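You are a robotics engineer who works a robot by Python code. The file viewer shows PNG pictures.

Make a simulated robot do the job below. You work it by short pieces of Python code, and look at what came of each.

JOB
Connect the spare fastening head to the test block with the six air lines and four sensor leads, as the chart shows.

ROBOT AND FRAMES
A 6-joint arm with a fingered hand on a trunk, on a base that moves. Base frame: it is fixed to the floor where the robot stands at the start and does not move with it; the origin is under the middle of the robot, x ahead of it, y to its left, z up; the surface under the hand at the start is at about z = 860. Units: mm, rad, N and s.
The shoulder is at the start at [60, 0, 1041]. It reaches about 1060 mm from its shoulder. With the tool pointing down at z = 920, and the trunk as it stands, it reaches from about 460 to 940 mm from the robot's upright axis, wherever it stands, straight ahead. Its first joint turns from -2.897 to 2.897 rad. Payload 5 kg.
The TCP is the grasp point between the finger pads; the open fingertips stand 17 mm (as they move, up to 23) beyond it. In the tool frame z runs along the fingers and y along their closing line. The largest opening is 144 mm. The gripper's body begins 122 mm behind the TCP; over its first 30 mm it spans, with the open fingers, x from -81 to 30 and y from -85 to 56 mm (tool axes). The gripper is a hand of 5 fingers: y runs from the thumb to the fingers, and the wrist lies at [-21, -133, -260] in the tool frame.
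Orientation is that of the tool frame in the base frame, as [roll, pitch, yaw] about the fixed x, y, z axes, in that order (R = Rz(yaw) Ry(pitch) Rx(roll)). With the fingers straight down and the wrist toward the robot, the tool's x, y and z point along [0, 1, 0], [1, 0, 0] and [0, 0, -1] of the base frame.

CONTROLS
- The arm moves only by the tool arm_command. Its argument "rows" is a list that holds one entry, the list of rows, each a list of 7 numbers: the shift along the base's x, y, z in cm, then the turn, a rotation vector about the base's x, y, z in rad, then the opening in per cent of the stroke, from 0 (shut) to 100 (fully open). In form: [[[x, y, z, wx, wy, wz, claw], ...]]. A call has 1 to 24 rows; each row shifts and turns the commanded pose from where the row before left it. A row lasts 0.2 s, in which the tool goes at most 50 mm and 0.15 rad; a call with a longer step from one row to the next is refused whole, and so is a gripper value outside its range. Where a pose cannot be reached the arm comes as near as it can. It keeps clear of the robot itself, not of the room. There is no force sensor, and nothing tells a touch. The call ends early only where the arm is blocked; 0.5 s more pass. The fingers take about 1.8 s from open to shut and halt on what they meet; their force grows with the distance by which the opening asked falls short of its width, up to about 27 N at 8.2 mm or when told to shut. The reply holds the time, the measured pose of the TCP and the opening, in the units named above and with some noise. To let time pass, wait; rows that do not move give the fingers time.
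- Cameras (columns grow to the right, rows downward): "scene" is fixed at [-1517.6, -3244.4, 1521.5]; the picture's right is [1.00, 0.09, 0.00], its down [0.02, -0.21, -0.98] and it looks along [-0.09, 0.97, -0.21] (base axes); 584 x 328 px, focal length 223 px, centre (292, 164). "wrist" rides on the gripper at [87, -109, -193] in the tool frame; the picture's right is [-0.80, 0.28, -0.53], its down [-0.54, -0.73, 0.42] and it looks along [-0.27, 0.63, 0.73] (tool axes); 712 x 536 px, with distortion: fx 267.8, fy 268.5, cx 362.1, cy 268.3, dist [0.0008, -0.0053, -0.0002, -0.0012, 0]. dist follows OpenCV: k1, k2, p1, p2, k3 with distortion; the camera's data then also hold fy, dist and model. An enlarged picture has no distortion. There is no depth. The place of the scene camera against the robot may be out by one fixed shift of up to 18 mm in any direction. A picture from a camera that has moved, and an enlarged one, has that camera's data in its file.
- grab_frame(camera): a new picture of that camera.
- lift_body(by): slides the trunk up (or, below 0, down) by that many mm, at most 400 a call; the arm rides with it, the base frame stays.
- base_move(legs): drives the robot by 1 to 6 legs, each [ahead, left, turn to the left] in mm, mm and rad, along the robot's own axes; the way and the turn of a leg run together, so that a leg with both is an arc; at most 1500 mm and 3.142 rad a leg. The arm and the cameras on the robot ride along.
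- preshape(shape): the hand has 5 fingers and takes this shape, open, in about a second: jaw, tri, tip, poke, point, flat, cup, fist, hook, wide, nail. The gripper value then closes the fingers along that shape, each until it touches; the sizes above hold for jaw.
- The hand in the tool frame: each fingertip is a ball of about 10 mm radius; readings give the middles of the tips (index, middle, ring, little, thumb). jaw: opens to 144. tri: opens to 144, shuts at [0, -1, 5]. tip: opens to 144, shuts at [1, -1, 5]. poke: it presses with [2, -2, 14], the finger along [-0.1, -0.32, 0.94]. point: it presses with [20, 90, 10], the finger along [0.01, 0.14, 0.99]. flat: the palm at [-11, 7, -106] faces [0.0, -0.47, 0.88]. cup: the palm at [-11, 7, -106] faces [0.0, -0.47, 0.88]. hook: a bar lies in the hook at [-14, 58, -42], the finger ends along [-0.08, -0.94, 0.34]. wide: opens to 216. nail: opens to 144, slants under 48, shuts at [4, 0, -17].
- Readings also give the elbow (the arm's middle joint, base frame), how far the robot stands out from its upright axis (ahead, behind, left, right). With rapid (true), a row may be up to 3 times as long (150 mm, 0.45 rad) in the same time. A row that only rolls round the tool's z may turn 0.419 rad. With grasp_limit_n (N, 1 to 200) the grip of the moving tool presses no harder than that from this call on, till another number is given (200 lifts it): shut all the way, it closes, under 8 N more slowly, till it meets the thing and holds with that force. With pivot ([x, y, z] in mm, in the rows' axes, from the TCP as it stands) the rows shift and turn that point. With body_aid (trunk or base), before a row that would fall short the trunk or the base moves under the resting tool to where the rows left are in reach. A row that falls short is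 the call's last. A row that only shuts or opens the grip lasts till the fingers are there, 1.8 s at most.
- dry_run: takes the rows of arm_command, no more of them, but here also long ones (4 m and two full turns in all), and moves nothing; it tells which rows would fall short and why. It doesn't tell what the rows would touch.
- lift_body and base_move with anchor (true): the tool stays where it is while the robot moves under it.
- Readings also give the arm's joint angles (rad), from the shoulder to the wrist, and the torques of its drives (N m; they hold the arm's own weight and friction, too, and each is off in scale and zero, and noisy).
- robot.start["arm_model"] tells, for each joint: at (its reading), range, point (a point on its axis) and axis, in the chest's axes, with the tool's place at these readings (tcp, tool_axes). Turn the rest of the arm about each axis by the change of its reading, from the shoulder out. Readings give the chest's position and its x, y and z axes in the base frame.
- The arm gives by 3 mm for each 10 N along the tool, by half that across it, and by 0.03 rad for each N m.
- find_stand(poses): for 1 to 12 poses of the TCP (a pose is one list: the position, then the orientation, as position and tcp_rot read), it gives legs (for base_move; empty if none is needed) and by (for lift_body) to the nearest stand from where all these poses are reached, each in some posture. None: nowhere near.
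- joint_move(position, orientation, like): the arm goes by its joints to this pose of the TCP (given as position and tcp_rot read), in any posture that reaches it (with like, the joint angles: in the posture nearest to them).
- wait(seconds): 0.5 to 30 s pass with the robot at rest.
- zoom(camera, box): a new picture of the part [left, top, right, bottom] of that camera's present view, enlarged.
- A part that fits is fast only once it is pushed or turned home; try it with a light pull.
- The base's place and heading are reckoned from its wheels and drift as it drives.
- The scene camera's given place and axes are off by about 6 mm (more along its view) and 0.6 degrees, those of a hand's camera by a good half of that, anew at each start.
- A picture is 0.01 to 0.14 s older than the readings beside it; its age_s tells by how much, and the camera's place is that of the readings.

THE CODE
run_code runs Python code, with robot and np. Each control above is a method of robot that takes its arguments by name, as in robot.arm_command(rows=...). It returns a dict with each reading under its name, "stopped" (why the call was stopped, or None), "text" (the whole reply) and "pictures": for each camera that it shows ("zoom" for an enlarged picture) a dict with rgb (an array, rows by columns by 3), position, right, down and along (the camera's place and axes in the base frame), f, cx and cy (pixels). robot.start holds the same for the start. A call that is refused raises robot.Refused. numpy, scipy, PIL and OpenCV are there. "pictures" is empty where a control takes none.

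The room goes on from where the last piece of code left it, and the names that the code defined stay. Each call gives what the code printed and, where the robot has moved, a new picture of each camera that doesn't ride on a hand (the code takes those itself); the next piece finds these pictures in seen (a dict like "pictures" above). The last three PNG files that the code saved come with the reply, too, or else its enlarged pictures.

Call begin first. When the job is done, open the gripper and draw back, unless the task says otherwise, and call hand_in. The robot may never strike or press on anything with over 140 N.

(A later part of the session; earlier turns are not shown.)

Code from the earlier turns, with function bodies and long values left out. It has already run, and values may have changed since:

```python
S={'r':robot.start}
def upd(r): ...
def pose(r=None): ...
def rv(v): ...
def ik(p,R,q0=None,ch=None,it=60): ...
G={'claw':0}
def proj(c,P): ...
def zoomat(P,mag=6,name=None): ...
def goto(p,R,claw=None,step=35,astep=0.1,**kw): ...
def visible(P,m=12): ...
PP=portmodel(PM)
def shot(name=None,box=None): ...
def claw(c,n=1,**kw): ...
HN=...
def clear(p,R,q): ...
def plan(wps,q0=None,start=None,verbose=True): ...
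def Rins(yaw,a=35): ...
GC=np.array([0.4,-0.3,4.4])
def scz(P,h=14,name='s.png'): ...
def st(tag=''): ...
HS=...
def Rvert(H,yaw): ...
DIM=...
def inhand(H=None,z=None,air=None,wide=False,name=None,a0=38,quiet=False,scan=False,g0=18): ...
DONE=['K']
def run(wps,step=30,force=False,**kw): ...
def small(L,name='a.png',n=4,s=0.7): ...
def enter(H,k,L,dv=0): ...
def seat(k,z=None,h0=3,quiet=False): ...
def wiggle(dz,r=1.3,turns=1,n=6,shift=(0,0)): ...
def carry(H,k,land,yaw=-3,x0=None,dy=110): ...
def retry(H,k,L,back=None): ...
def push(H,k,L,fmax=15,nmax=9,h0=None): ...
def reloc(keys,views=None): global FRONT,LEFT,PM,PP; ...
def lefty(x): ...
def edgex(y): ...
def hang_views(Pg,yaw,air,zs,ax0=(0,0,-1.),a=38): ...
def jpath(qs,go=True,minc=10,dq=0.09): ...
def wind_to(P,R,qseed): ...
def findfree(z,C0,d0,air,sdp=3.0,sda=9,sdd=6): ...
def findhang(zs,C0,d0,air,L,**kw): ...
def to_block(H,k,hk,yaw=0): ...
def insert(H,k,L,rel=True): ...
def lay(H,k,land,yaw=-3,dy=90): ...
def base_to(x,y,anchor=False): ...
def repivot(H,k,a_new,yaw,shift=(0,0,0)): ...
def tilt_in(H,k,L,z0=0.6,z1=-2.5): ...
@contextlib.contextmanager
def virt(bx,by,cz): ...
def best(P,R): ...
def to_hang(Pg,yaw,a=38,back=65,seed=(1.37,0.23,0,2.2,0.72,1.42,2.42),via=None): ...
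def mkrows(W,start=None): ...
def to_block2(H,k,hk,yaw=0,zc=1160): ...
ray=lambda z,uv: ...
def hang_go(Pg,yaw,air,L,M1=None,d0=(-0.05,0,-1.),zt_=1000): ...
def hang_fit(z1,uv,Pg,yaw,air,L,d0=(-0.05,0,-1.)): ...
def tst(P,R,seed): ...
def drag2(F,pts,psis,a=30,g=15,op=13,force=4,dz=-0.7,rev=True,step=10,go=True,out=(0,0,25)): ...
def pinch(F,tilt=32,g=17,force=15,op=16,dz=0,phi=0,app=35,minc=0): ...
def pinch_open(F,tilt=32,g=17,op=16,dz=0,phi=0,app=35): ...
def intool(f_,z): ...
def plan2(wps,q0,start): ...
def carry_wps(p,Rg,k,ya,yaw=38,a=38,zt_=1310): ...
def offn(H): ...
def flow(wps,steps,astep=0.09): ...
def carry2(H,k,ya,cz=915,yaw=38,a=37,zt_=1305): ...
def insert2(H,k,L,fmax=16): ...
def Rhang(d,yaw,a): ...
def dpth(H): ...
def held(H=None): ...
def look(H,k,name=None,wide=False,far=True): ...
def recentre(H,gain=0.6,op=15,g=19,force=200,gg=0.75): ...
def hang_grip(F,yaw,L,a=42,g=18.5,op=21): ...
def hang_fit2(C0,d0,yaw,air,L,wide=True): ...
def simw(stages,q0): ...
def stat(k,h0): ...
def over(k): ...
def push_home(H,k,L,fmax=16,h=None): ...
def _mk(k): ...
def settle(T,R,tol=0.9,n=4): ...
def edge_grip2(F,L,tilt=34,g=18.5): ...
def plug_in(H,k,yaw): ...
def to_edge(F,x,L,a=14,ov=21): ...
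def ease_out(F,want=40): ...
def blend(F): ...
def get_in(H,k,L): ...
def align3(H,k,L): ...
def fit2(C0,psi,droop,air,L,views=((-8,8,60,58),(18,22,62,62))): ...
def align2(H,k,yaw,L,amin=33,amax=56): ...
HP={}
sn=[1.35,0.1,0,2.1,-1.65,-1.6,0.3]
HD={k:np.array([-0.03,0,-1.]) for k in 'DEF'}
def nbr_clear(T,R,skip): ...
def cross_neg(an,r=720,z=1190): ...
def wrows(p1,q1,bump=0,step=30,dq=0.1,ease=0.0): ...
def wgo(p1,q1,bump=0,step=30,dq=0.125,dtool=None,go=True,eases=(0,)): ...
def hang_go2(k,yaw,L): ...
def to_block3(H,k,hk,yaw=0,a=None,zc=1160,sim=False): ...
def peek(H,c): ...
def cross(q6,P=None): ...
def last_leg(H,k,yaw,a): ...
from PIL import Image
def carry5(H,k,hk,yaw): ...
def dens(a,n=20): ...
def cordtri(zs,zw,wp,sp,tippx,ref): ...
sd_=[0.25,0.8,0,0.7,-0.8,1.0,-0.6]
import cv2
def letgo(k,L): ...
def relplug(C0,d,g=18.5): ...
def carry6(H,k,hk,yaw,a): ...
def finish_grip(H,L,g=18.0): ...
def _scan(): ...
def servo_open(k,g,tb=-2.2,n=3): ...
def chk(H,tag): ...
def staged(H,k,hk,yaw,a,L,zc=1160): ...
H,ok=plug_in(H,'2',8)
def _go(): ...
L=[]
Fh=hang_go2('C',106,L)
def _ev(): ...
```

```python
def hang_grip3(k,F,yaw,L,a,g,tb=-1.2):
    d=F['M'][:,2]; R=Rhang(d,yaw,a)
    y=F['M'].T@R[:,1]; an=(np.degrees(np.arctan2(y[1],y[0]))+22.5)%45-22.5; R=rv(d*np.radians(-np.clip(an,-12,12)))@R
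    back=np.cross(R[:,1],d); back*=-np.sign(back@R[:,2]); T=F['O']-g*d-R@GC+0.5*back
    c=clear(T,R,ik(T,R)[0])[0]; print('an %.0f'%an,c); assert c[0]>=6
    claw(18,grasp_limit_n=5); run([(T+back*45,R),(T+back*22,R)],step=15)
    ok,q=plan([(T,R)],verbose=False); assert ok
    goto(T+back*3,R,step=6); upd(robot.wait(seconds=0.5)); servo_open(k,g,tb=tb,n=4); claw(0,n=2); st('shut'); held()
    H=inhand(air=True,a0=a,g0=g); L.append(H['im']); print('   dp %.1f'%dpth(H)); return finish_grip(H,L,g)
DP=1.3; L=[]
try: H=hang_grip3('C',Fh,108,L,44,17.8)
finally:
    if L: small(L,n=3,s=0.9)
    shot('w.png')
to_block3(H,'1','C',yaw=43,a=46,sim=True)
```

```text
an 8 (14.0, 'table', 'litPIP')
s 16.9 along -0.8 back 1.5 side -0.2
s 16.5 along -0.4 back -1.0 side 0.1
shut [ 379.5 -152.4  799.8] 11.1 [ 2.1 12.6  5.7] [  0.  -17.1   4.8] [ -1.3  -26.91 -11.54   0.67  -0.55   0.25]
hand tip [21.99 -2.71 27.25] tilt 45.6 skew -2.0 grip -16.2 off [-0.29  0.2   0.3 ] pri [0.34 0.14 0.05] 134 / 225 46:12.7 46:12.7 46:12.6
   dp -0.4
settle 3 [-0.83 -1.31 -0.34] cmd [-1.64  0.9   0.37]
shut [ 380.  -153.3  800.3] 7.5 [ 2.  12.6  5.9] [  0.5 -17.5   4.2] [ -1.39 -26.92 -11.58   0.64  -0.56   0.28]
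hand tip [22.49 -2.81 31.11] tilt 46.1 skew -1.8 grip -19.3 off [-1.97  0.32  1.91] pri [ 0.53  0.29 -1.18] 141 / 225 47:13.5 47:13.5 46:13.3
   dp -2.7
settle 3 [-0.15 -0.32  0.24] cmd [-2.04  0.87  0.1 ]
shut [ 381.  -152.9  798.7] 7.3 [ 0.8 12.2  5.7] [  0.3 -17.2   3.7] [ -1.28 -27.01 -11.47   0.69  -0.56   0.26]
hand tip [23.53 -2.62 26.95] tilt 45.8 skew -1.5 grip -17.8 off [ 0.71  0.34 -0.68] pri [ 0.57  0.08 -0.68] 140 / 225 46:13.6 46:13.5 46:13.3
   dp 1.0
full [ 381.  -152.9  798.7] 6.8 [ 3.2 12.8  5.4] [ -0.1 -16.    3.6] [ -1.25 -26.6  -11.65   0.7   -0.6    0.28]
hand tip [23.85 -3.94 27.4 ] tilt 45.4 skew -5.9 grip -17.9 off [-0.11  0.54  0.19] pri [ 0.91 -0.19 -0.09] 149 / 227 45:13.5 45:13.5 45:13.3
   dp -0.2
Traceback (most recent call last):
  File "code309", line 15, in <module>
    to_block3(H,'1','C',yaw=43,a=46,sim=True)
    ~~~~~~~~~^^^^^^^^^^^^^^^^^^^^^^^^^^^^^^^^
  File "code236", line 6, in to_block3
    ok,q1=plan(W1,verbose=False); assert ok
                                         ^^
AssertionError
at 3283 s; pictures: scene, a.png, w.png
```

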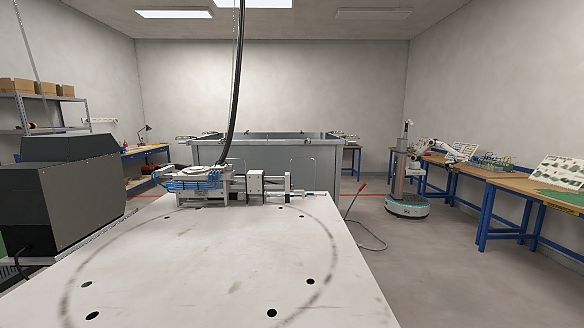

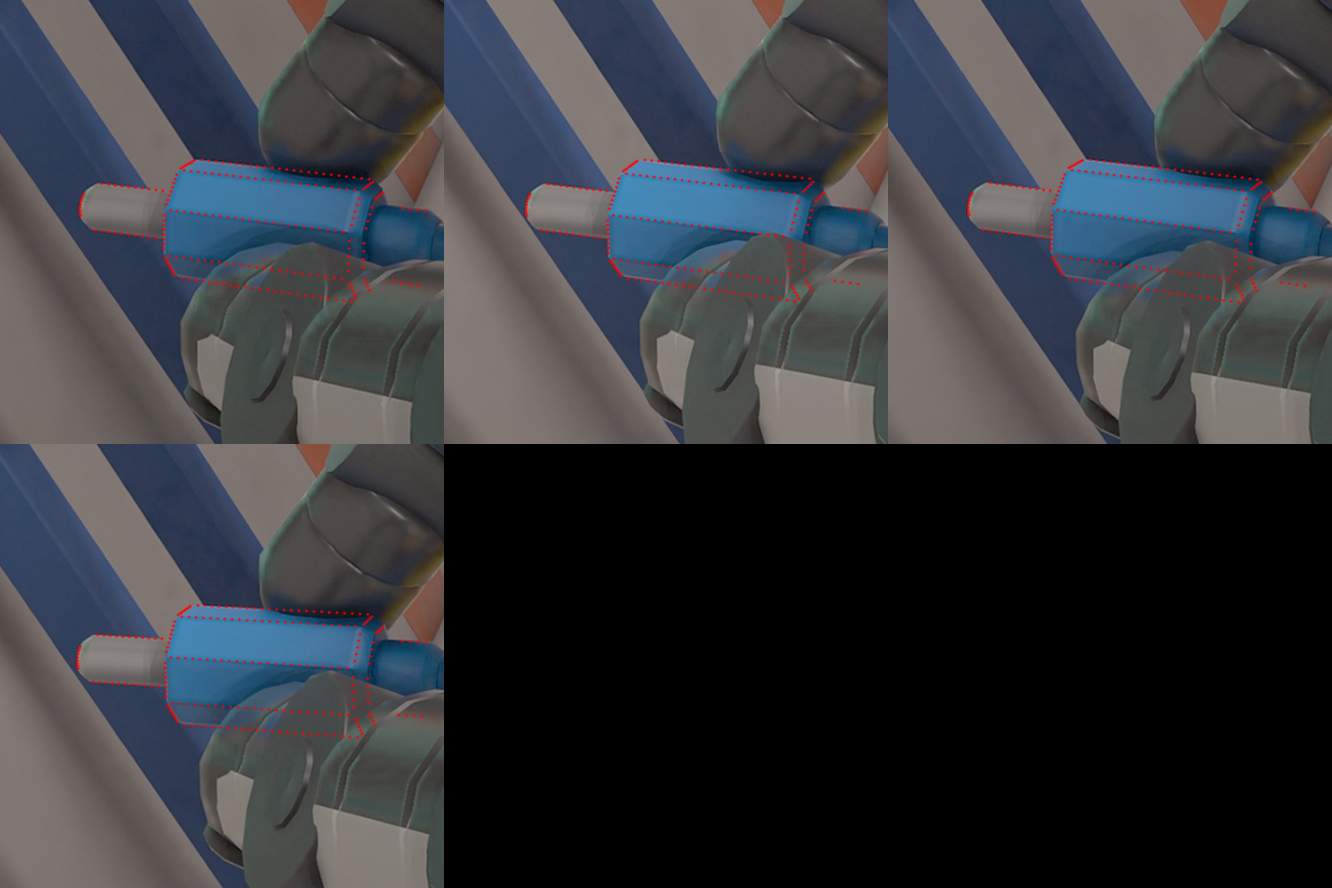

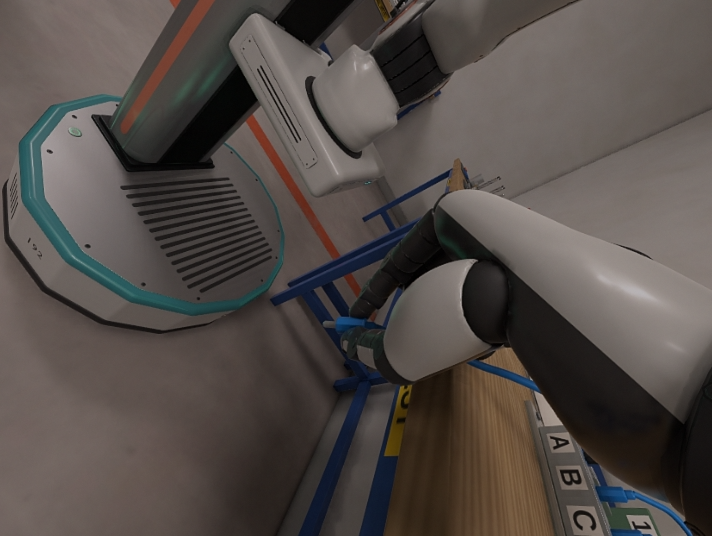

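```python
for i in range(2):
    Hh=inhand(H,wide=True); print('dp %.1f'%dpth(Hh))
def _ev():
    p,R=G['cmd']; d=HD['C']
    print('orig'); plan([(p+[-10,0,70],R),(np.r_[p[0]+5,p[1],985],Rins(82,H['tilt']))])
    Rm=rv(d*np.radians(14))@R
    print('alt'); plan([(p+[-10,0,35],R),(p+[-10,0,80],Rm),(np.r_[p[0]+10,p[1],985],Rins(76,H['tilt']))])
_ev()
```

```text
hand tip [23.85 -3.94 27.41] tilt 45.4 skew -5.9 grip -17.9 off [-0.12  0.55  0.19] pri [ 0.91 -0.19 -0.1 ] 148 / 227 45:13.5 45:13.4 46:13.4
dp -0.2
hand tip [23.86 -3.95 27.39] tilt 45.4 skew -5.9 grip -17.9 off [-0.11  0.54  0.19] pri [ 0.9  -0.19 -0.09] 146 / 227 45:13.2 46:13.2 46:13.2
dp -0.2
orig
wp [ 368.96 -151.93  868.8 ] q [ 1.12  0.58  0.    1.32 -1.44 -2.86  1.34] err 22.8 jump 0.24 |j6| 2.68 lim 0.00 (40.0, 'table', 'thIP')
wp [ 383.96 -151.93  985.  ] q [ 1.37  0.13  0.    1.71 -1.49 -2.26  0.84] err 0.0 jump 0.10 |j6| 2.26 lim 0.05 (57.0, 'table', 'thIP')
alt
wp [ 368.96 -151.93  833.8 ] q [ 1.12  0.61  0.    1.37 -1.67 -2.68  1.09] err 0.0 jump 0.16 |j6| 2.68 lim 0.18 (45.0, 'table', 'thIP')
wp [ 368.96 -151.93  878.8 ] q [ 1.15  0.43  0.    1.47 -1.77 -2.45  1.08] err 0.0 jump 0.08 |j6| 2.45 lim 0.26 (48.0, 'table', 'thIP')
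wp [ 388.96 -151.93  985.  ] q [ 1.37  0.08  0.    1.77 -1.53 -2.13  0.82] err 0.0 jump 0.04 |j6| 2.13 lim 0.45 (72.0, 'table', 'thIP')
at 3283 s; pictures: 4184_zoom.png, 4185_zoom.png
```

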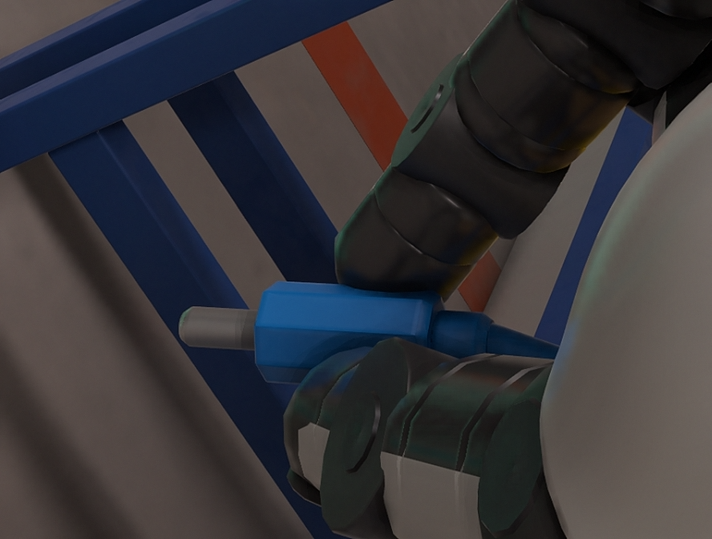

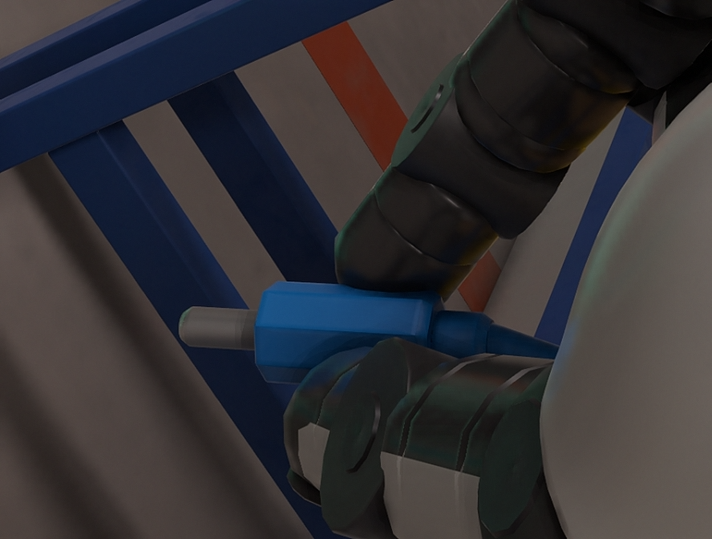

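```python
DP=1.9; L=[]
H=recentre(H,0.45,force=5,g=17.8); L.append(H['im']); H=finish_grip(H,L,17.6); small(L,n=3,s=0.9)
```

```text
settle 3 [-0.94  1.2   0.55] cmd [-1.44  0.55  0.1 ]
shut [ 380.8 -151.3  798.8] 9.5 [ 1.4 15.1  6.1] [ -0.2 -15.8   4.4] [ -1.28 -26.86 -11.55   0.67  -0.58   0.28]
hand tip [23.47 -0.43 28.63] tilt 45.7 skew -0.9 grip -18.5 off [ 0.02  0.03 -0.02] pri [ 0.06  0.66 -0.47] 139 / 225 46:13.1 46:13.1 46:13.0
   dp 0.0
settle 3 [ 1.05  0.52 -0.3 ] cmd [-1.93  0.78  0.25]
shut [ 382.2 -150.4  797.4] 10.7 [ 1.4 13.9  6. ] [ -0.4 -16.5   3.5] [ -1.46 -26.77 -11.46   0.68  -0.55   0.24]
hand tip [24.52 -0.69 26.15] tilt 45.8 skew -0.8 grip -17.9 off [ 1.65  0.67 -1.6 ] pri [ 1.11  1.23 -0.34] 160 / 225 45:13.0 45:13.0 46:12.8
   dp 2.3
full [ 382.3 -150.4  797.5] 9.0 [ 2.2 14.   5.9] [  0.4 -14.    4. ] [ -1.24 -26.7  -11.67   0.69  -0.64   0.3 ]
hand tip [24.67 -0.79 26.3 ] tilt 45.5 skew -2.7 grip -17.4 off [ 1.23  0.33 -1.18] pri [ 0.55  0.34 -0.15] 140 / 225 45:12.8 46:12.7 45:12.7
   dp 1.7
at 3300 s; pictures: scene, a.png
```

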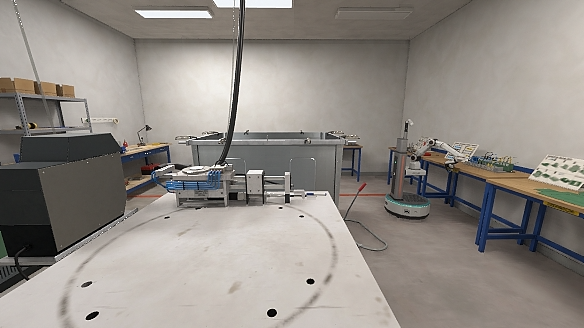

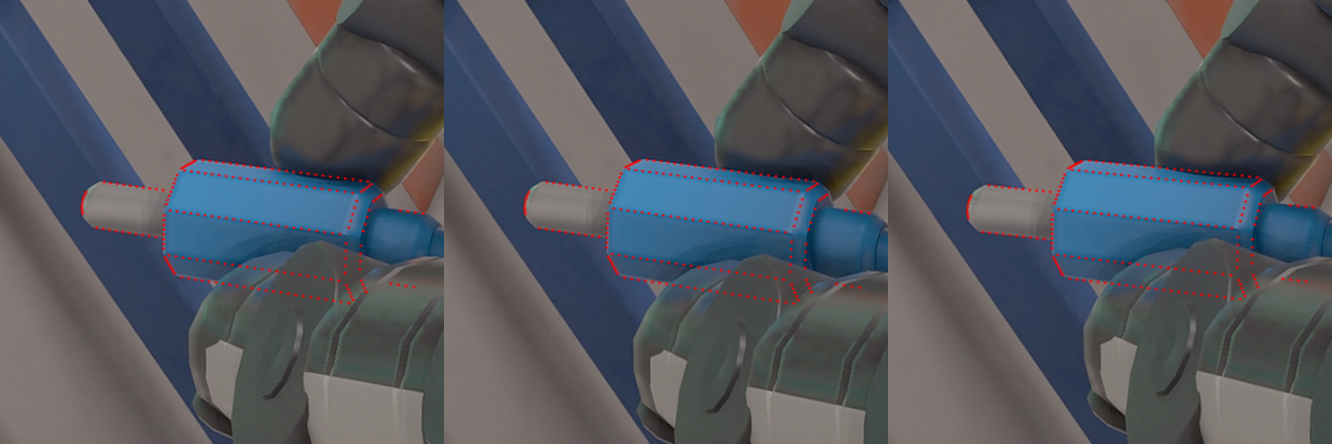

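```python
def carry1(H,yaw,a,L,sim=True):
    p,R=G['cmd']; d=HD['C']; P=PP['1']; Ph=PP['C']; Ri=Rins(yaw,a); dt=H['M'][:,2]
    Rm=rv(d*np.radians(14))@R
    W1=[(p+[-10,0,35],R),(p+[-10,0,80],Rm),(np.r_[p[0]+10,p[1],985],Rins(76,H['tilt']))]
    M1=np.array([Ph[0]-15,Ph[1]-20,1150.]); M2=np.array([Ph[0]+45,-75,1165.]); C=P+[-50,-12,160]
    qt,e=ik(C,Ri,[0.3,0.3,0,1.3,0.4,0.8,-1.8]); assert e<0.5 and qt[5]>0
    W3=[(P+[-15,-3,105],Ri),(P+[0,0,72],Ri)]
    if sim:
        ok,q=plan(W1,verbose=False); assert ok; old=S['r']
        try:
            for P_,w,bump,eases in [(M1,(-1.15,-0.5,-0.15),25,(0,-0.25,-0.5,-0.75)),(M2,(-1.15,0.35,-0.15),0,(0,)),(M2+[20,5,0],(-0.9,0.65,-0.4),0,(0,)),(C,qt[4:],0,(0,))]:
                S['r']=dict(old); S['r']['joint angles']=list(q); W=wgo(P_,np.r_[0,0,0,0,w],bump=bump,dtool=dt,go=False,eases=eases); q=W[-1][2]
        finally: S['r']=old
        print(qt); ok,_=plan(W3+[(P+[0,0,24],Ri)],q0=qt,start=(C,Ri)); assert ok; return
    flow(W1,[15,18,24]); H=chk(H,'top'); L.append(H['im']); assert -0.8<dpth(H)<3.2
    wgo(M1,[0,0,0,0,-1.15,-0.5,-0.15],bump=25,eases=(0,-0.25,-0.5,-0.75)); held()
    try: wgo(M2,[0,0,0,0,-1.15,0.35,-0.15])
    except RuntimeError as e: print('ERR',e); held(); cross(0.35,M2)
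    held(); q=S['r']['joint angles']; wgo(M2+[20,5,0],[0,0,0,0,-0.9,0.65,-0.4]); wgo(C,qt); held()
    flow(W3,[18,12]); upd(robot.wait(seconds=0.5)); held()
carry1(H,43,46,[],sim=True)
```

```text
wgo 13 (150.0, 'table', 'idxmid') ease 0 j2 -0.23 [ 0.07 -0.09 -0.99] [ 0.3  -0.27 -0.91] [ 0.39 -0.41 -0.82] [ 0.36 -0.49 -0.79]
wgo 7 (174.0, 'chart', 'idxmcp') ease 0 j2 -0.12 [ 0.33 -0.48 -0.81] [ 0.29 -0.43 -0.86] [ 0.25 -0.38 -0.89] [ 0.21 -0.31 -0.93]
wgo 3 (161.0, 'chart', 'idxmcp') ease 0 j2 0.05 [ 0.18 -0.26 -0.95] [ 0.16 -0.21 -0.96] [ 0.14 -0.15 -0.98]
wgo 12 (92.0, 'chart', 'idxmid') ease 0 j2 0.17 [ 0.1  -0.14 -0.99] [-0.   -0.08 -1.  ] [-0.05 -0.05 -1.  ]
[ 0.38  0.37  0.    1.06  0.18  0.98 -1.82]
wp [ 878.07  -15.93 1065.31] q [ 0.34  0.44  0.    1.09  0.23  0.85 -1.8 ] err 0.0 jump 0.07 |j6| 0.85 lim 1.04 (49.0, 'chart', 'idxmcp')
wp [ 893.07  -12.93 1032.31] q [ 0.33  0.48  0.    1.12  0.27  0.77 -1.8 ] err 0.0 jump 0.07 |j6| 0.77 lim 1.09 (28.0, 'chart', 'idxmcp')
wp [893.07 -12.93 984.31] q [ 0.33  0.48  0.    1.24  0.38  0.65 -1.87] err 0.0 jump 0.12 |j6| 0.65 lim 1.13 (22.0, 'chart', 'idxmcp')
at 3300 s; pictures: none, as the robot has not moved
```

```python
L=[]; carry1(H,43,46,L,sim=False)
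print(np.round(S['r']['joint angles'],2),G['cmd'][0]-pose()[0]); H=peek(H,[810,-30,1010])
```

```text
hand tip [25.22 -1.04 25.58] tilt 43.6 skew -3.0 grip -17.4 off [ 1.09  0.21 -1.13] pri [0.35 0.24 0.05] 129 / 227 43:13.2 43:13.1 43:13.0
   top dp 1.6 gap 28.0
wgo 14 (151.0, 'table', 'idxmid') ease 0 j2 -0.23
wgo 7 (174.0, 'chart', 'idxmcp') ease 0 j2 -0.11
wgo 3 (161.0, 'chart', 'idxmcp') ease 0 j2 0.06
wgo 12 (92.0, 'chart', 'idxmid') ease 0 j2 0.18
[ 0.33  0.48  0.    1.12  0.26  0.78 -1.8 ] [-1.43  1.17  0.01]
hand tip [26.01 -0.77 24.03] tilt 43.0 skew -1.1 grip -17.0 off [ 1.92  0.06 -2.05] pri [ 0.1  -0.4   0.48] 133 / 216 43:12.1 43:12.0 43:12.0
dp 2.8
at 3316 s; pictures: scene, a.png, w.png, s.png
```

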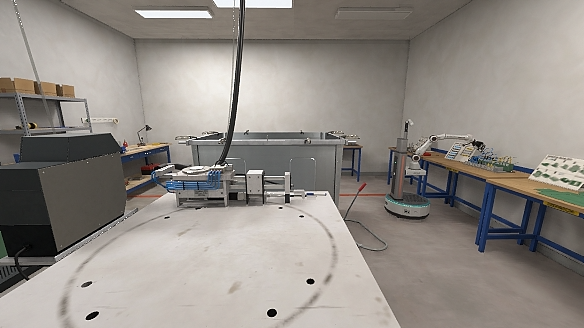

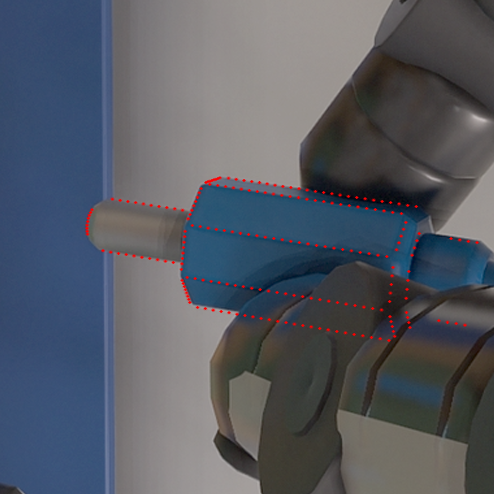

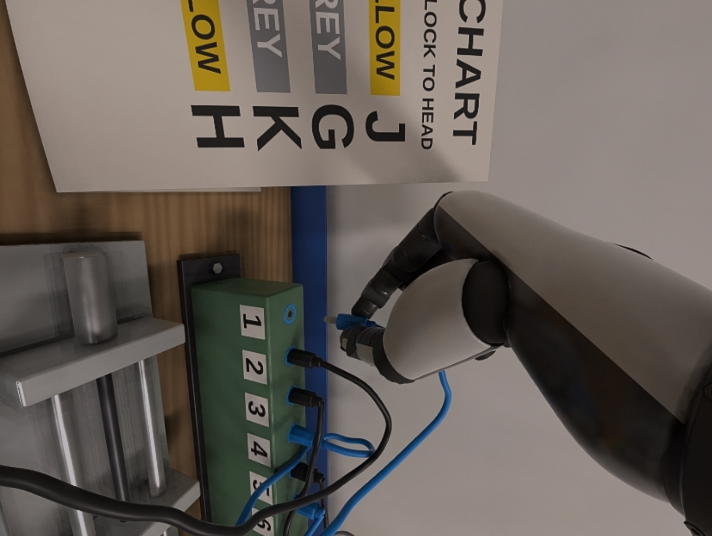

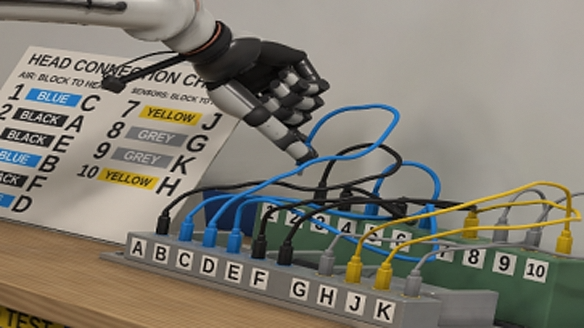

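```python
L=[]; ok=False
try:
    H=align2(H,'1',45,L,amin=40); print(clear(*pose(),S['r']['joint angles'])[:2]); H,ok=get_in(H,'1',L); print('entered',ok)
    if ok: ok=push_home(H,'1',L); print('home',ok)
finally:
    if L: small(L,n=3,s=0.9)
print(ok,DONE)
```

```text
[(18.0, 'chart', 'idxmcp'), (28.0, 'block', 'thIP')]
hand tip [25.71 -1.1  24.09] tilt 43.2 skew -1.6 grip -16.8 off [ 1.85  0.02 -1.97] pri [ 0.03 -0.6   0.46] 134 / 216 43:10.6 43:10.6 43:10.4
rings [('1', np.float64(0.93))] dx [ 0.21 -0.39  0.11] [0.05 0.03 0.  ] res 0.06450296975950645
tip-port [ 2.96 -0.21  9.52] depth 2.90 lat 0.61 lean [-0.18 -0.19]
   dp 2.7 s 10.6
hand tip [24.35  0.13 25.88] tilt 46.5 skew 0.1 grip -17.0 off [ 1.64  0.33 -1.56] pri [0.55 0.09 0.43] 127 / 216 46:8.0 46:7.9 47:7.8
rings [('1', np.float64(0.82))] dx [-0.27  0.14 -0.07] [-0.02 -0.03  0.  ] res 0.05115090430460225
tip-port [ 2.88 -1.14  2.23] depth 3.08 lat -0.32 lean [ 3.35 -1.34]
   dp 2.3 s 8.0
hand tip [25.67 -1.04 24.2 ] tilt 43.2 skew -1.6 grip -16.9 off [ 1.77  0.09 -1.88] pri [ 0.15 -0.61  0.45] 130 / 216 43:8.2 43:8.2 43:8.1
rings [('1', np.float64(0.85))] dx [ 0.27 -0.74  0.17] [0.08 0.03 0.01] res 0.1232557091262788
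tip-port [-1.33  1.02  3.25] depth -1.56 lat 0.62 lean [-0.25 -0.23]
   dp 2.6 s 8.2
[(21.0, 'chart', 'idxmcp'), (44.0, 'block', 'thIP')]
free [890.2 -12.  998.2] 8.6 [ 1.3 13.8  5.4] [  1.2 -15.1   4.2] [ -1.16 -28.74 -18.1    1.02  -1.41   0.37]
in [892.7 -13.9 995.5] 8.6 [ 1.3 13.8  5.4] [  0.5 -14.5   3.7] [ -1.14 -24.01 -13.71   0.71  -0.51   0.52]
F [ 2.35 -0.64  6.08]
hand tip [24.05 -0.79 25.42] tilt 45.1 skew -2.1 grip -16.9 off [ 1.2   0.3  -1.18] pri [ 0.5  -0.1   0.34] 125 / 216 45:8.3 45:8.3 45:8.3
rings [('1', np.float64(0.78))] dx [-0.11 -0.65  0.1 ] [ 0.07 -0.01  0.01] res 0.12063353237460246
tip-port [ 1.75 -0.89  0.33] depth 1.92 lat -0.38 lean [ 1.1  -2.03]
   dp 1.7 s 8.3
circled [-0.45  0.48  2.2 ]
hand tip [23.48  0.49 26.65] tilt 47.4 skew 0.4 grip -17.4 off [ 1.22  0.21 -1.13] pri [0.34 0.9  0.25] 110 / 216 47:7.4 47:7.4 48:7.2
rings [('1', np.float64(0.81))] dx [ 0.5  -0.83  0.2 ] [ 0.09  0.06 -0.  ] res 0.141056329869066
tip-port [ 2.83 -0.66 -3.57] depth 2.90 lat 0.14 lean [ 4.15 -1.94]
   dp 1.7 s 7.4
entered True
gap 9.5 top [-0.31  0.47] over [ 0.25 -1.6 ] s 6.0 F [-0.63  0.45  3.88] z 988.8
gap 6.9 top [ 1.26 -0.06] over [ 0.07 -1.2 ] s 6.4 F [0.44 0.33 6.74] z 987.2
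gap 5.2 top [ 1.59 -0.22] over [-0.48 -1.89] s 6.8 F [0.31 0.05 8.93] z 985.5
gap 4.2 top [0.98 0.06] over [-1.35 -2.2 ] s 7.1 F [ 0.96 -0.15 11.77] z 984.8
gap -0.6 top [-1.4  -0.11] over [-1.21 -1.5 ] s 4.3 F [-1.23 -0.89  9.43] z 981.5
gap -0.5 top [-1.34 -0.13] over [-1.69 -1.35] s 4.5 F [ 0.57 -1.92 12.06] z 981.2
pull 982.0:2.9 981.8:1.3 982.0:-0.1 982.2:-4.1
seat 1 gap -0.4 xy [-0.01  0.11] lean [1.2  5.39] s 9.3
home True
True ['K', 'J', 'H', '10', 'G', '9', '8', '7', 'F', 'E', 'D', 'C', 'B', 'A', '6', '5', '4', '3', '2', '1']
at 3347 s; pictures: scene, a.png
```

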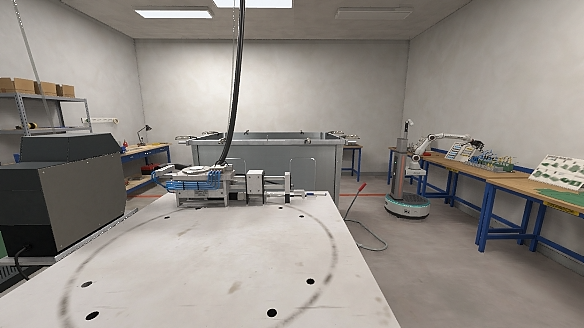

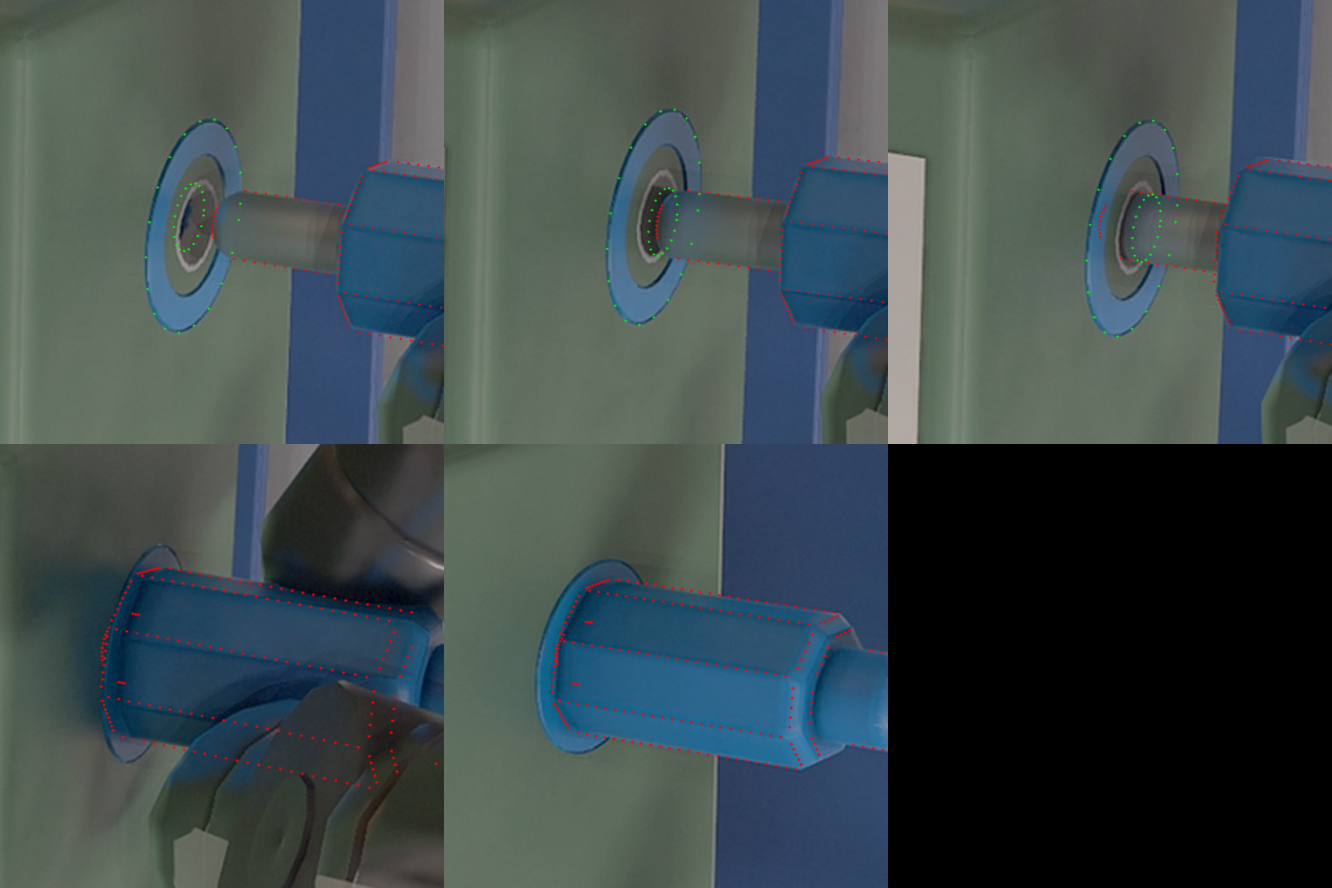

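```python
shot('w.png'); scz(PP['1']+[0,0,70],h=12,name='s.png'); print(pose()[0],clear(*pose(),S['r']['joint angles'])[:2])
```

```text
[ 883.7   -6.7 1048.1] [(33.0, 'chart', 'idxmcp'), (93.0, 'block', 'thIP')]
at 3347 s; pictures: w.png, s.png
```

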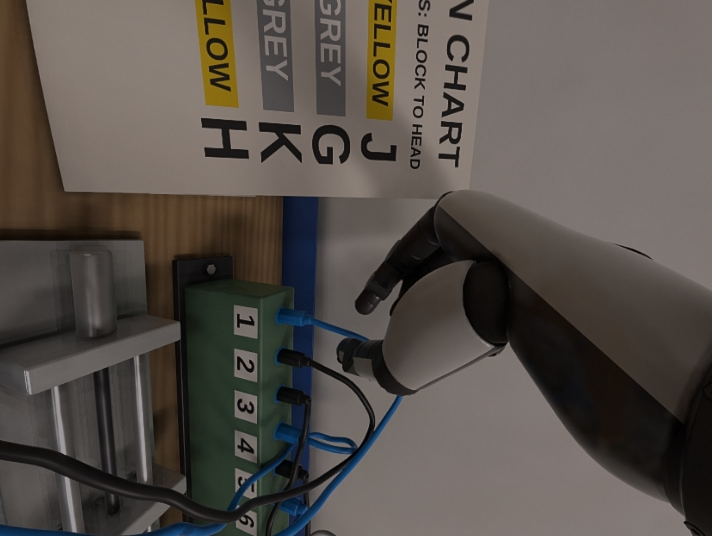

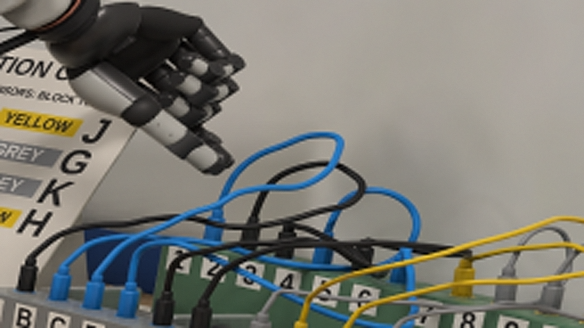

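```python
def _go():
    p,R=G['cmd']; W=[(p+[-25,0,25],R),(p+[-60,-10,110],R)]; ok,_=plan(W); assert ok; run(W,step=15); upd(robot.wait(seconds=1.0))
_go(); shot('w.png'); scz(np.array([800,-200,960.]),h=19,name='s.png')
print(DIM)
```

```text
wp [ 855.54   -6.97 1072.55] q [ 0.35  0.33  0.    1.27  0.37  0.76 -1.92] err 0.0 jump 0.07 |j6| 0.76 lim 1.08 (55.0, 'chart', 'idxmid')
wp [ 820.54  -16.97 1157.55] q [ 0.4   0.28  0.    1.12  0.24  0.98 -1.9 ] err 0.0 jump 0.08 |j6| 0.83 lim 1.09 (73.0, 'chart', 'idxmid')
{True: {'rb': 7.577, 'L': 24.4, 'L2': 25.9, 'r2': 6.35, 'rp': 3.0, 'Lp': 14.2, 'ch': 1.0}, False: {'rb': 7.577, 'L': 24.4, 'L2': 25.9, 'r2': 6.35, 'rp': 4.0, 'Lp': 11.1, 'ch': 1.0}}
at 3351 s; pictures: scene, w.png, s.png
```

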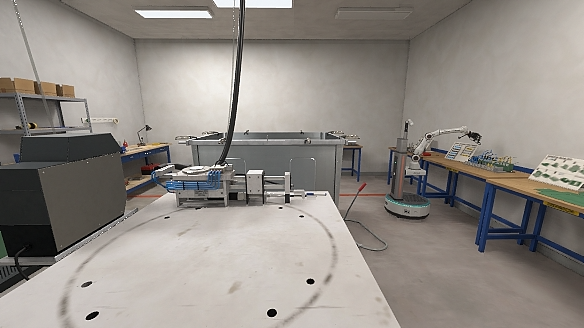

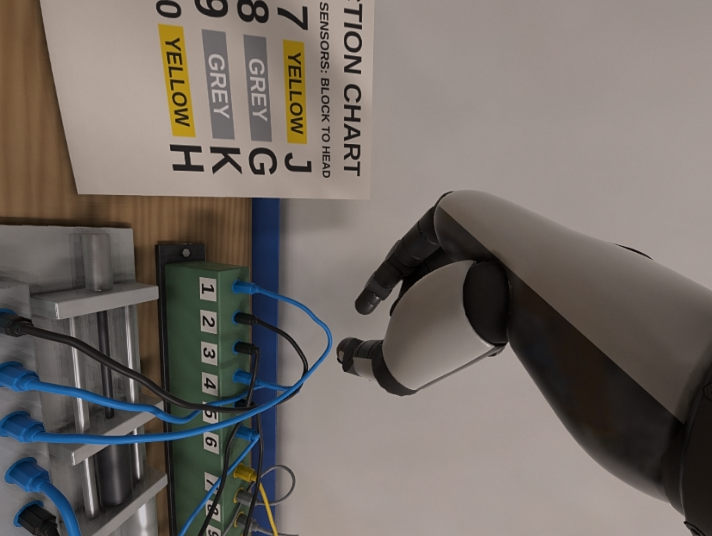

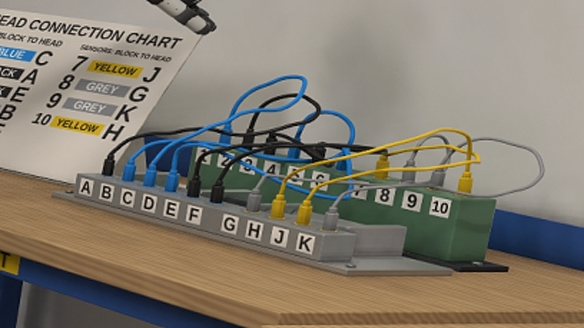

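```python
def _sv():
    out={}
    views=[((800,-90,1150),42,list('123456')),((640,-60,1120),42,list('ABCDEF')),((640,-290,1120),28,list('FGHJK')),((735,-290,1140),24,['6','7','8','9','10'])]
    W=[(np.array(p,float),Rins(y,43)) for p,y,_ in views]; ok,_=plan(W); assert ok
    for (p,R),(_,_,ks) in zip(W,views):
        run([(p,R)],step=30); assert G['cmd'] is not None; upd(robot.wait(seconds=0.8)); out.setdefault('full',[]).append(shot()['rgb'])
        for k in ks:
            if not visible(PP[k],5): print('hidden',k); continue
            z=zoomat(PP[k]+[0,0,12],6); u,v=proj(z,PP[k]+[0,0,12]); h=int(z['f']/np.linalg.norm(z['position']-PP[k])*32)
            im=cv2.getRectSubPix(z['rgb'],(2*h,2*h),(float(u),float(v))); im=cv2.resize(np.rot90(im).copy(),(260,260),interpolation=cv2.INTER_CUBIC)
            im=(255*(im/255.)**0.65).astype(np.uint8); cv2.putText(im,k,(6,30),0,1.0,(255,0,0),2); out[k]=im
    return out
SV=_sv()
def _grid(ks,name):
    ims=[SV.get(k,np.zeros((260,260,3),np.uint8)) for k in ks]; Image.fromarray(np.vstack([np.hstack(ims[:5]),np.hstack(ims[5:])])).save(name)
_grid(list('ABCDEFGHJK'),'head.png'); _grid([str(i) for i in range(1,11)],'block.png')
Image.fromarray(np.vstack([np.hstack(SV['full'][:2]),np.hstack(SV['full'][2:])])).save('full.png')
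```

```text
wp [ 800.  -90. 1150.] q [ 0.51  0.32  0.    1.08  0.26  1.02 -1.97] err 0.0 jump 0.04 |j6| 0.99 lim 1.03 (134.0, 'chart', 'idxmid')
wp [ 640.  -60. 1120.] q [ 0.64 -0.15  0.    1.71  0.46  0.97 -2.22] err 0.0 jump 0.13 |j6| 0.95 lim 0.78 (183.0, 'chart', 'idxmid')
wp [ 640. -290. 1120.] q [ 0.89  0.26  0.    1.24  0.42  1.03 -2.19] err 0.0 jump 0.07 |j6| 0.98 lim 0.75 (211.0, 'head', 'idxmid')
wp [ 735. -290. 1140.] q [ 0.74  0.49  0.    0.86  0.16  1.03 -1.86] err 0.0 jump 0.15 |j6| 1.01 lim 0.83 (209.0, 'head', 'idxmid')
at 3361 s; pictures: scene, head.png, block.png, full.png
```

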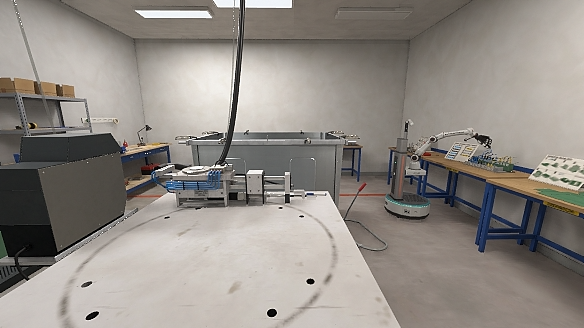

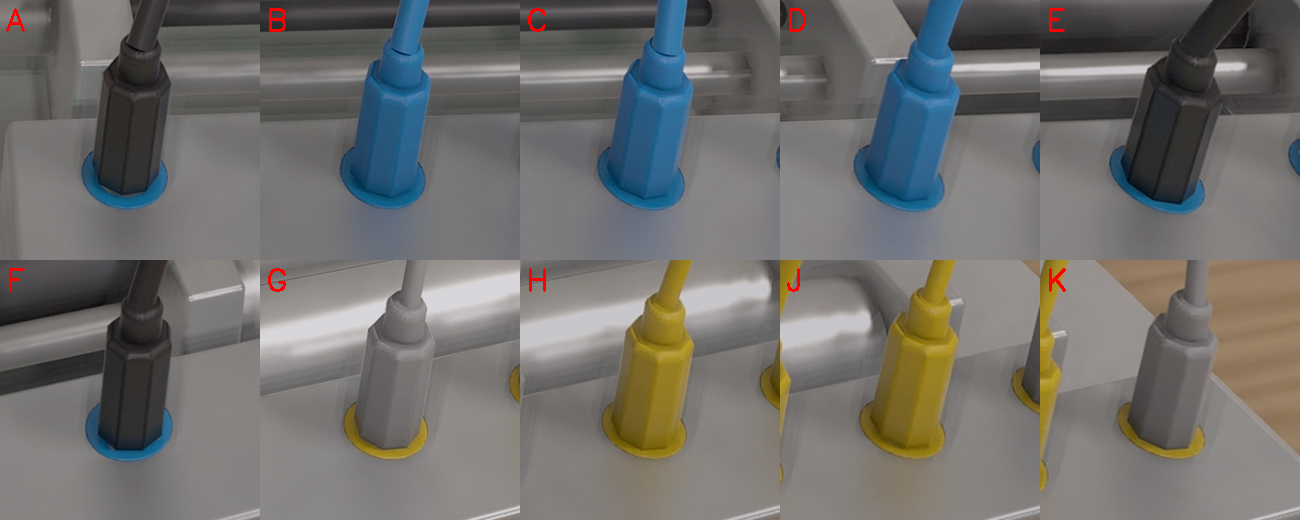

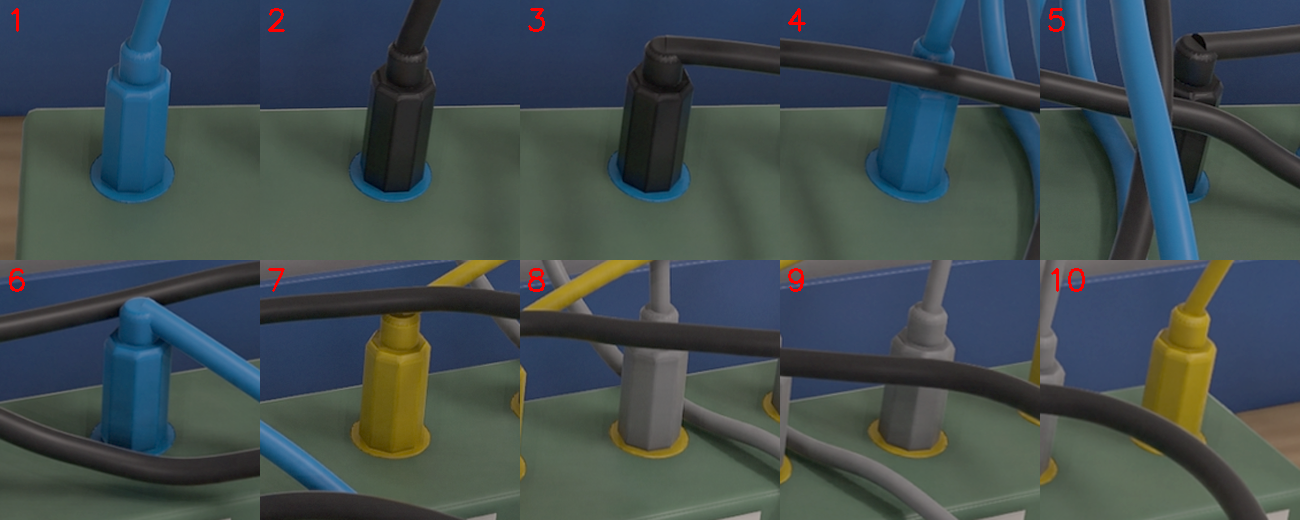

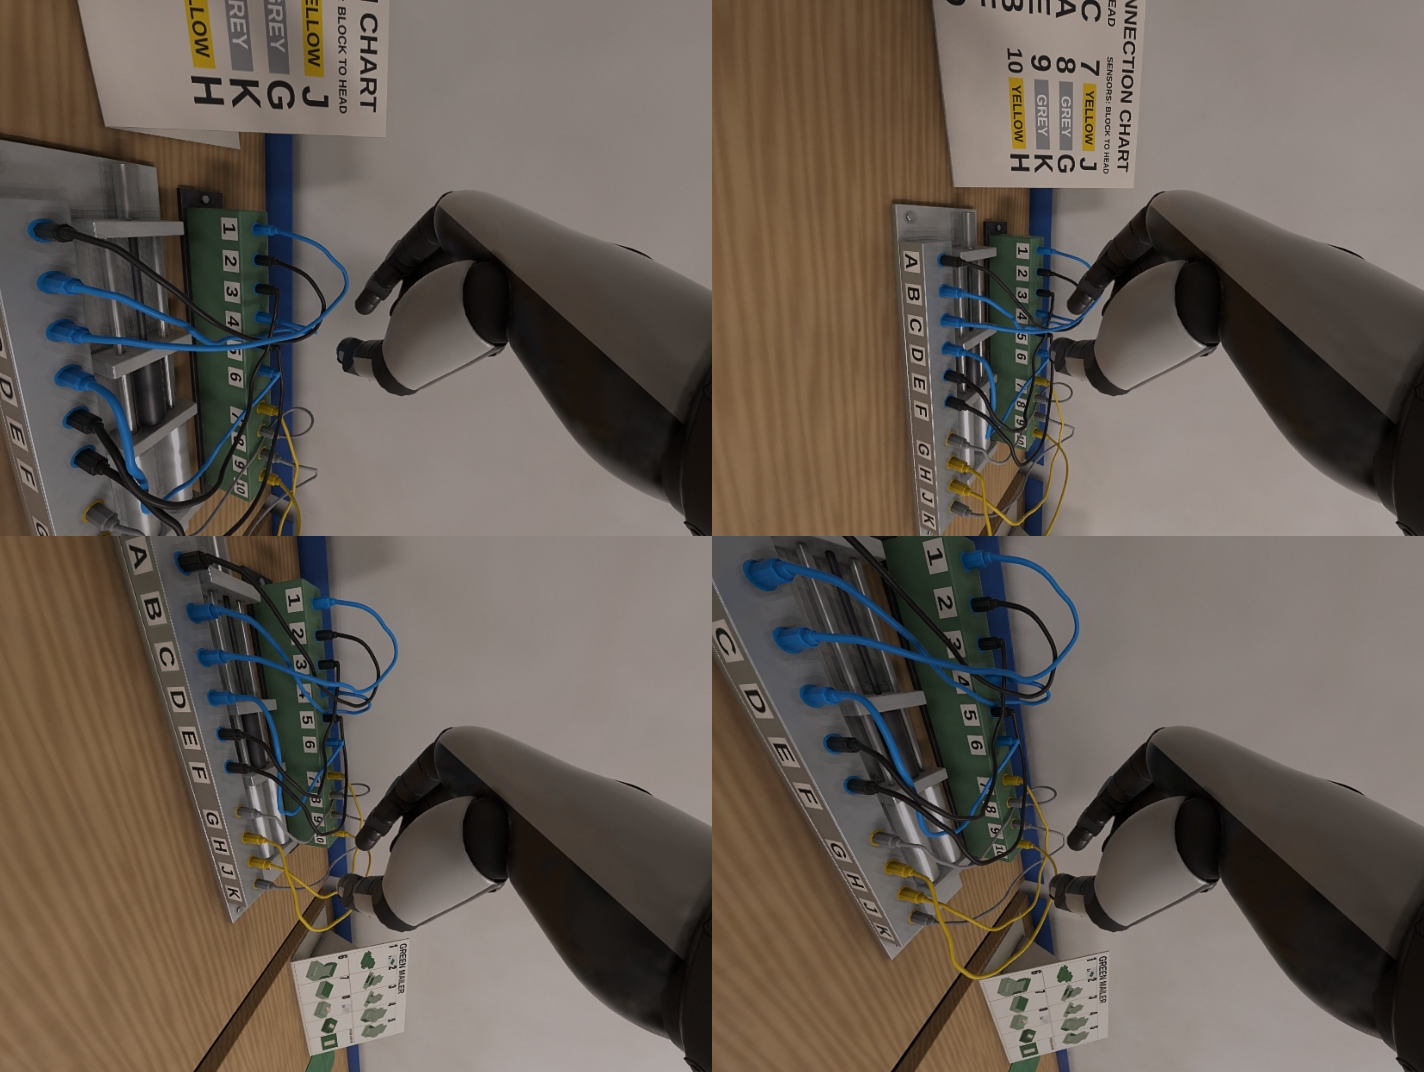

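```python
def _sv2():
    ims=[]
    def crop(k):
        z=zoomat(PP[k]+[0,0,12],6); F=seat(k,z,h0=1); u,v=proj(z,PP[k]+[0,0,10]); h=int(z['f']/np.linalg.norm(z['position']-PP[k])*26)
        im=cv2.getRectSubPix(z['rgb'],(2*h,2*h),(float(u),float(v))); im=cv2.resize(np.rot90(im).copy(),(330,330),interpolation=cv2.INTER_CUBIC)
        im=(255*(im/255.)**0.6).astype(np.uint8); cv2.putText(im,k,(6,30),0,1.0,(255,0,0),2); ims.append(im)
    views=[((735,-290,1140),24,43,['5']),((750,-275,1165),24,43,['10']),((640,-150,1120),36,43,[]),((625,-50,1010),42,40,list('ABCDEF'))]
    W=[(np.array(p,float),Rins(y,a)) for p,y,a,_ in views]; ok,_=plan(W); assert ok
    for (p,R),v in zip(W,views):
        run([(p,R)],step=30); assert G['cmd'] is not None
        if v[3]: upd(robot.wait(seconds=0.8))
        for k in v[3]:
            if visible(PP[k],5): crop(k)
            else: print('hidden',k)
    while len(ims)%4: ims.append(np.zeros_like(ims[0]))
    Image.fromarray(np.vstack([np.hstack(ims[i:i+4]) for i in range(0,len(ims),4)])).save('chk.png'); shot('w.png')
_sv2()
```

```text
wp [ 735. -290. 1140.] q [ 0.74  0.49  0.    0.87  0.16  1.03 -1.85] err 0.0 jump 0.01 |j6| 1.03 lim 0.83 (216.0, 'head', 'idxmid')
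wp [ 750. -275. 1165.] q [ 0.7   0.54  0.    0.73  0.08  1.12 -1.79] err 0.0 jump 0.14 |j6| 1.12 lim 0.69 (235.0, 'block', 'idxmid')
wp [ 640. -150. 1120.] q [ 0.75 -0.02  0.    1.57  0.46  0.98 -2.23] err 0.0 jump 0.21 |j6| 0.97 lim 0.77 (211.0, 'head', 'idxmid')
wp [ 625.  -50. 1010.] q [ 0.64 -0.22  0.    2.06  0.82  0.7  -2.53] err 0.0 jump 0.11 |j6| 0.70 lim 0.47 (113.0, 'head', 'idxmid')
seat 5 gap -0.4 xy [0.12 0.39] lean [2.84 4.63] s 7.0
seat 10 gap 3.0 xy [ 0.04 -0.1 ] lean [-2.76 -5.69] s 9.1
seat A gap 1.3 xy [ 0.12 -0.01] lean [0.07 0.37] s 12.1
seat B gap 0.2 xy [0.21 0.17] lean [0.97 1.12] s 11.5
seat C gap 0.2 xy [0.26 0.15] lean [0.91 1.46] s 11.2
seat D gap 0.3 xy [0.14 0.06] lean [ 1.49 -0.55] s 13.1
seat E gap 0.2 xy [ 0.21 -0.08] lean [ 0.6  -0.14] s 14.0
seat F gap 0.7 xy [ 0.02 -0.1 ] lean [ 1.42 -1.67] s 15.6
at 3369 s; pictures: scene, chk.png, w.png
```

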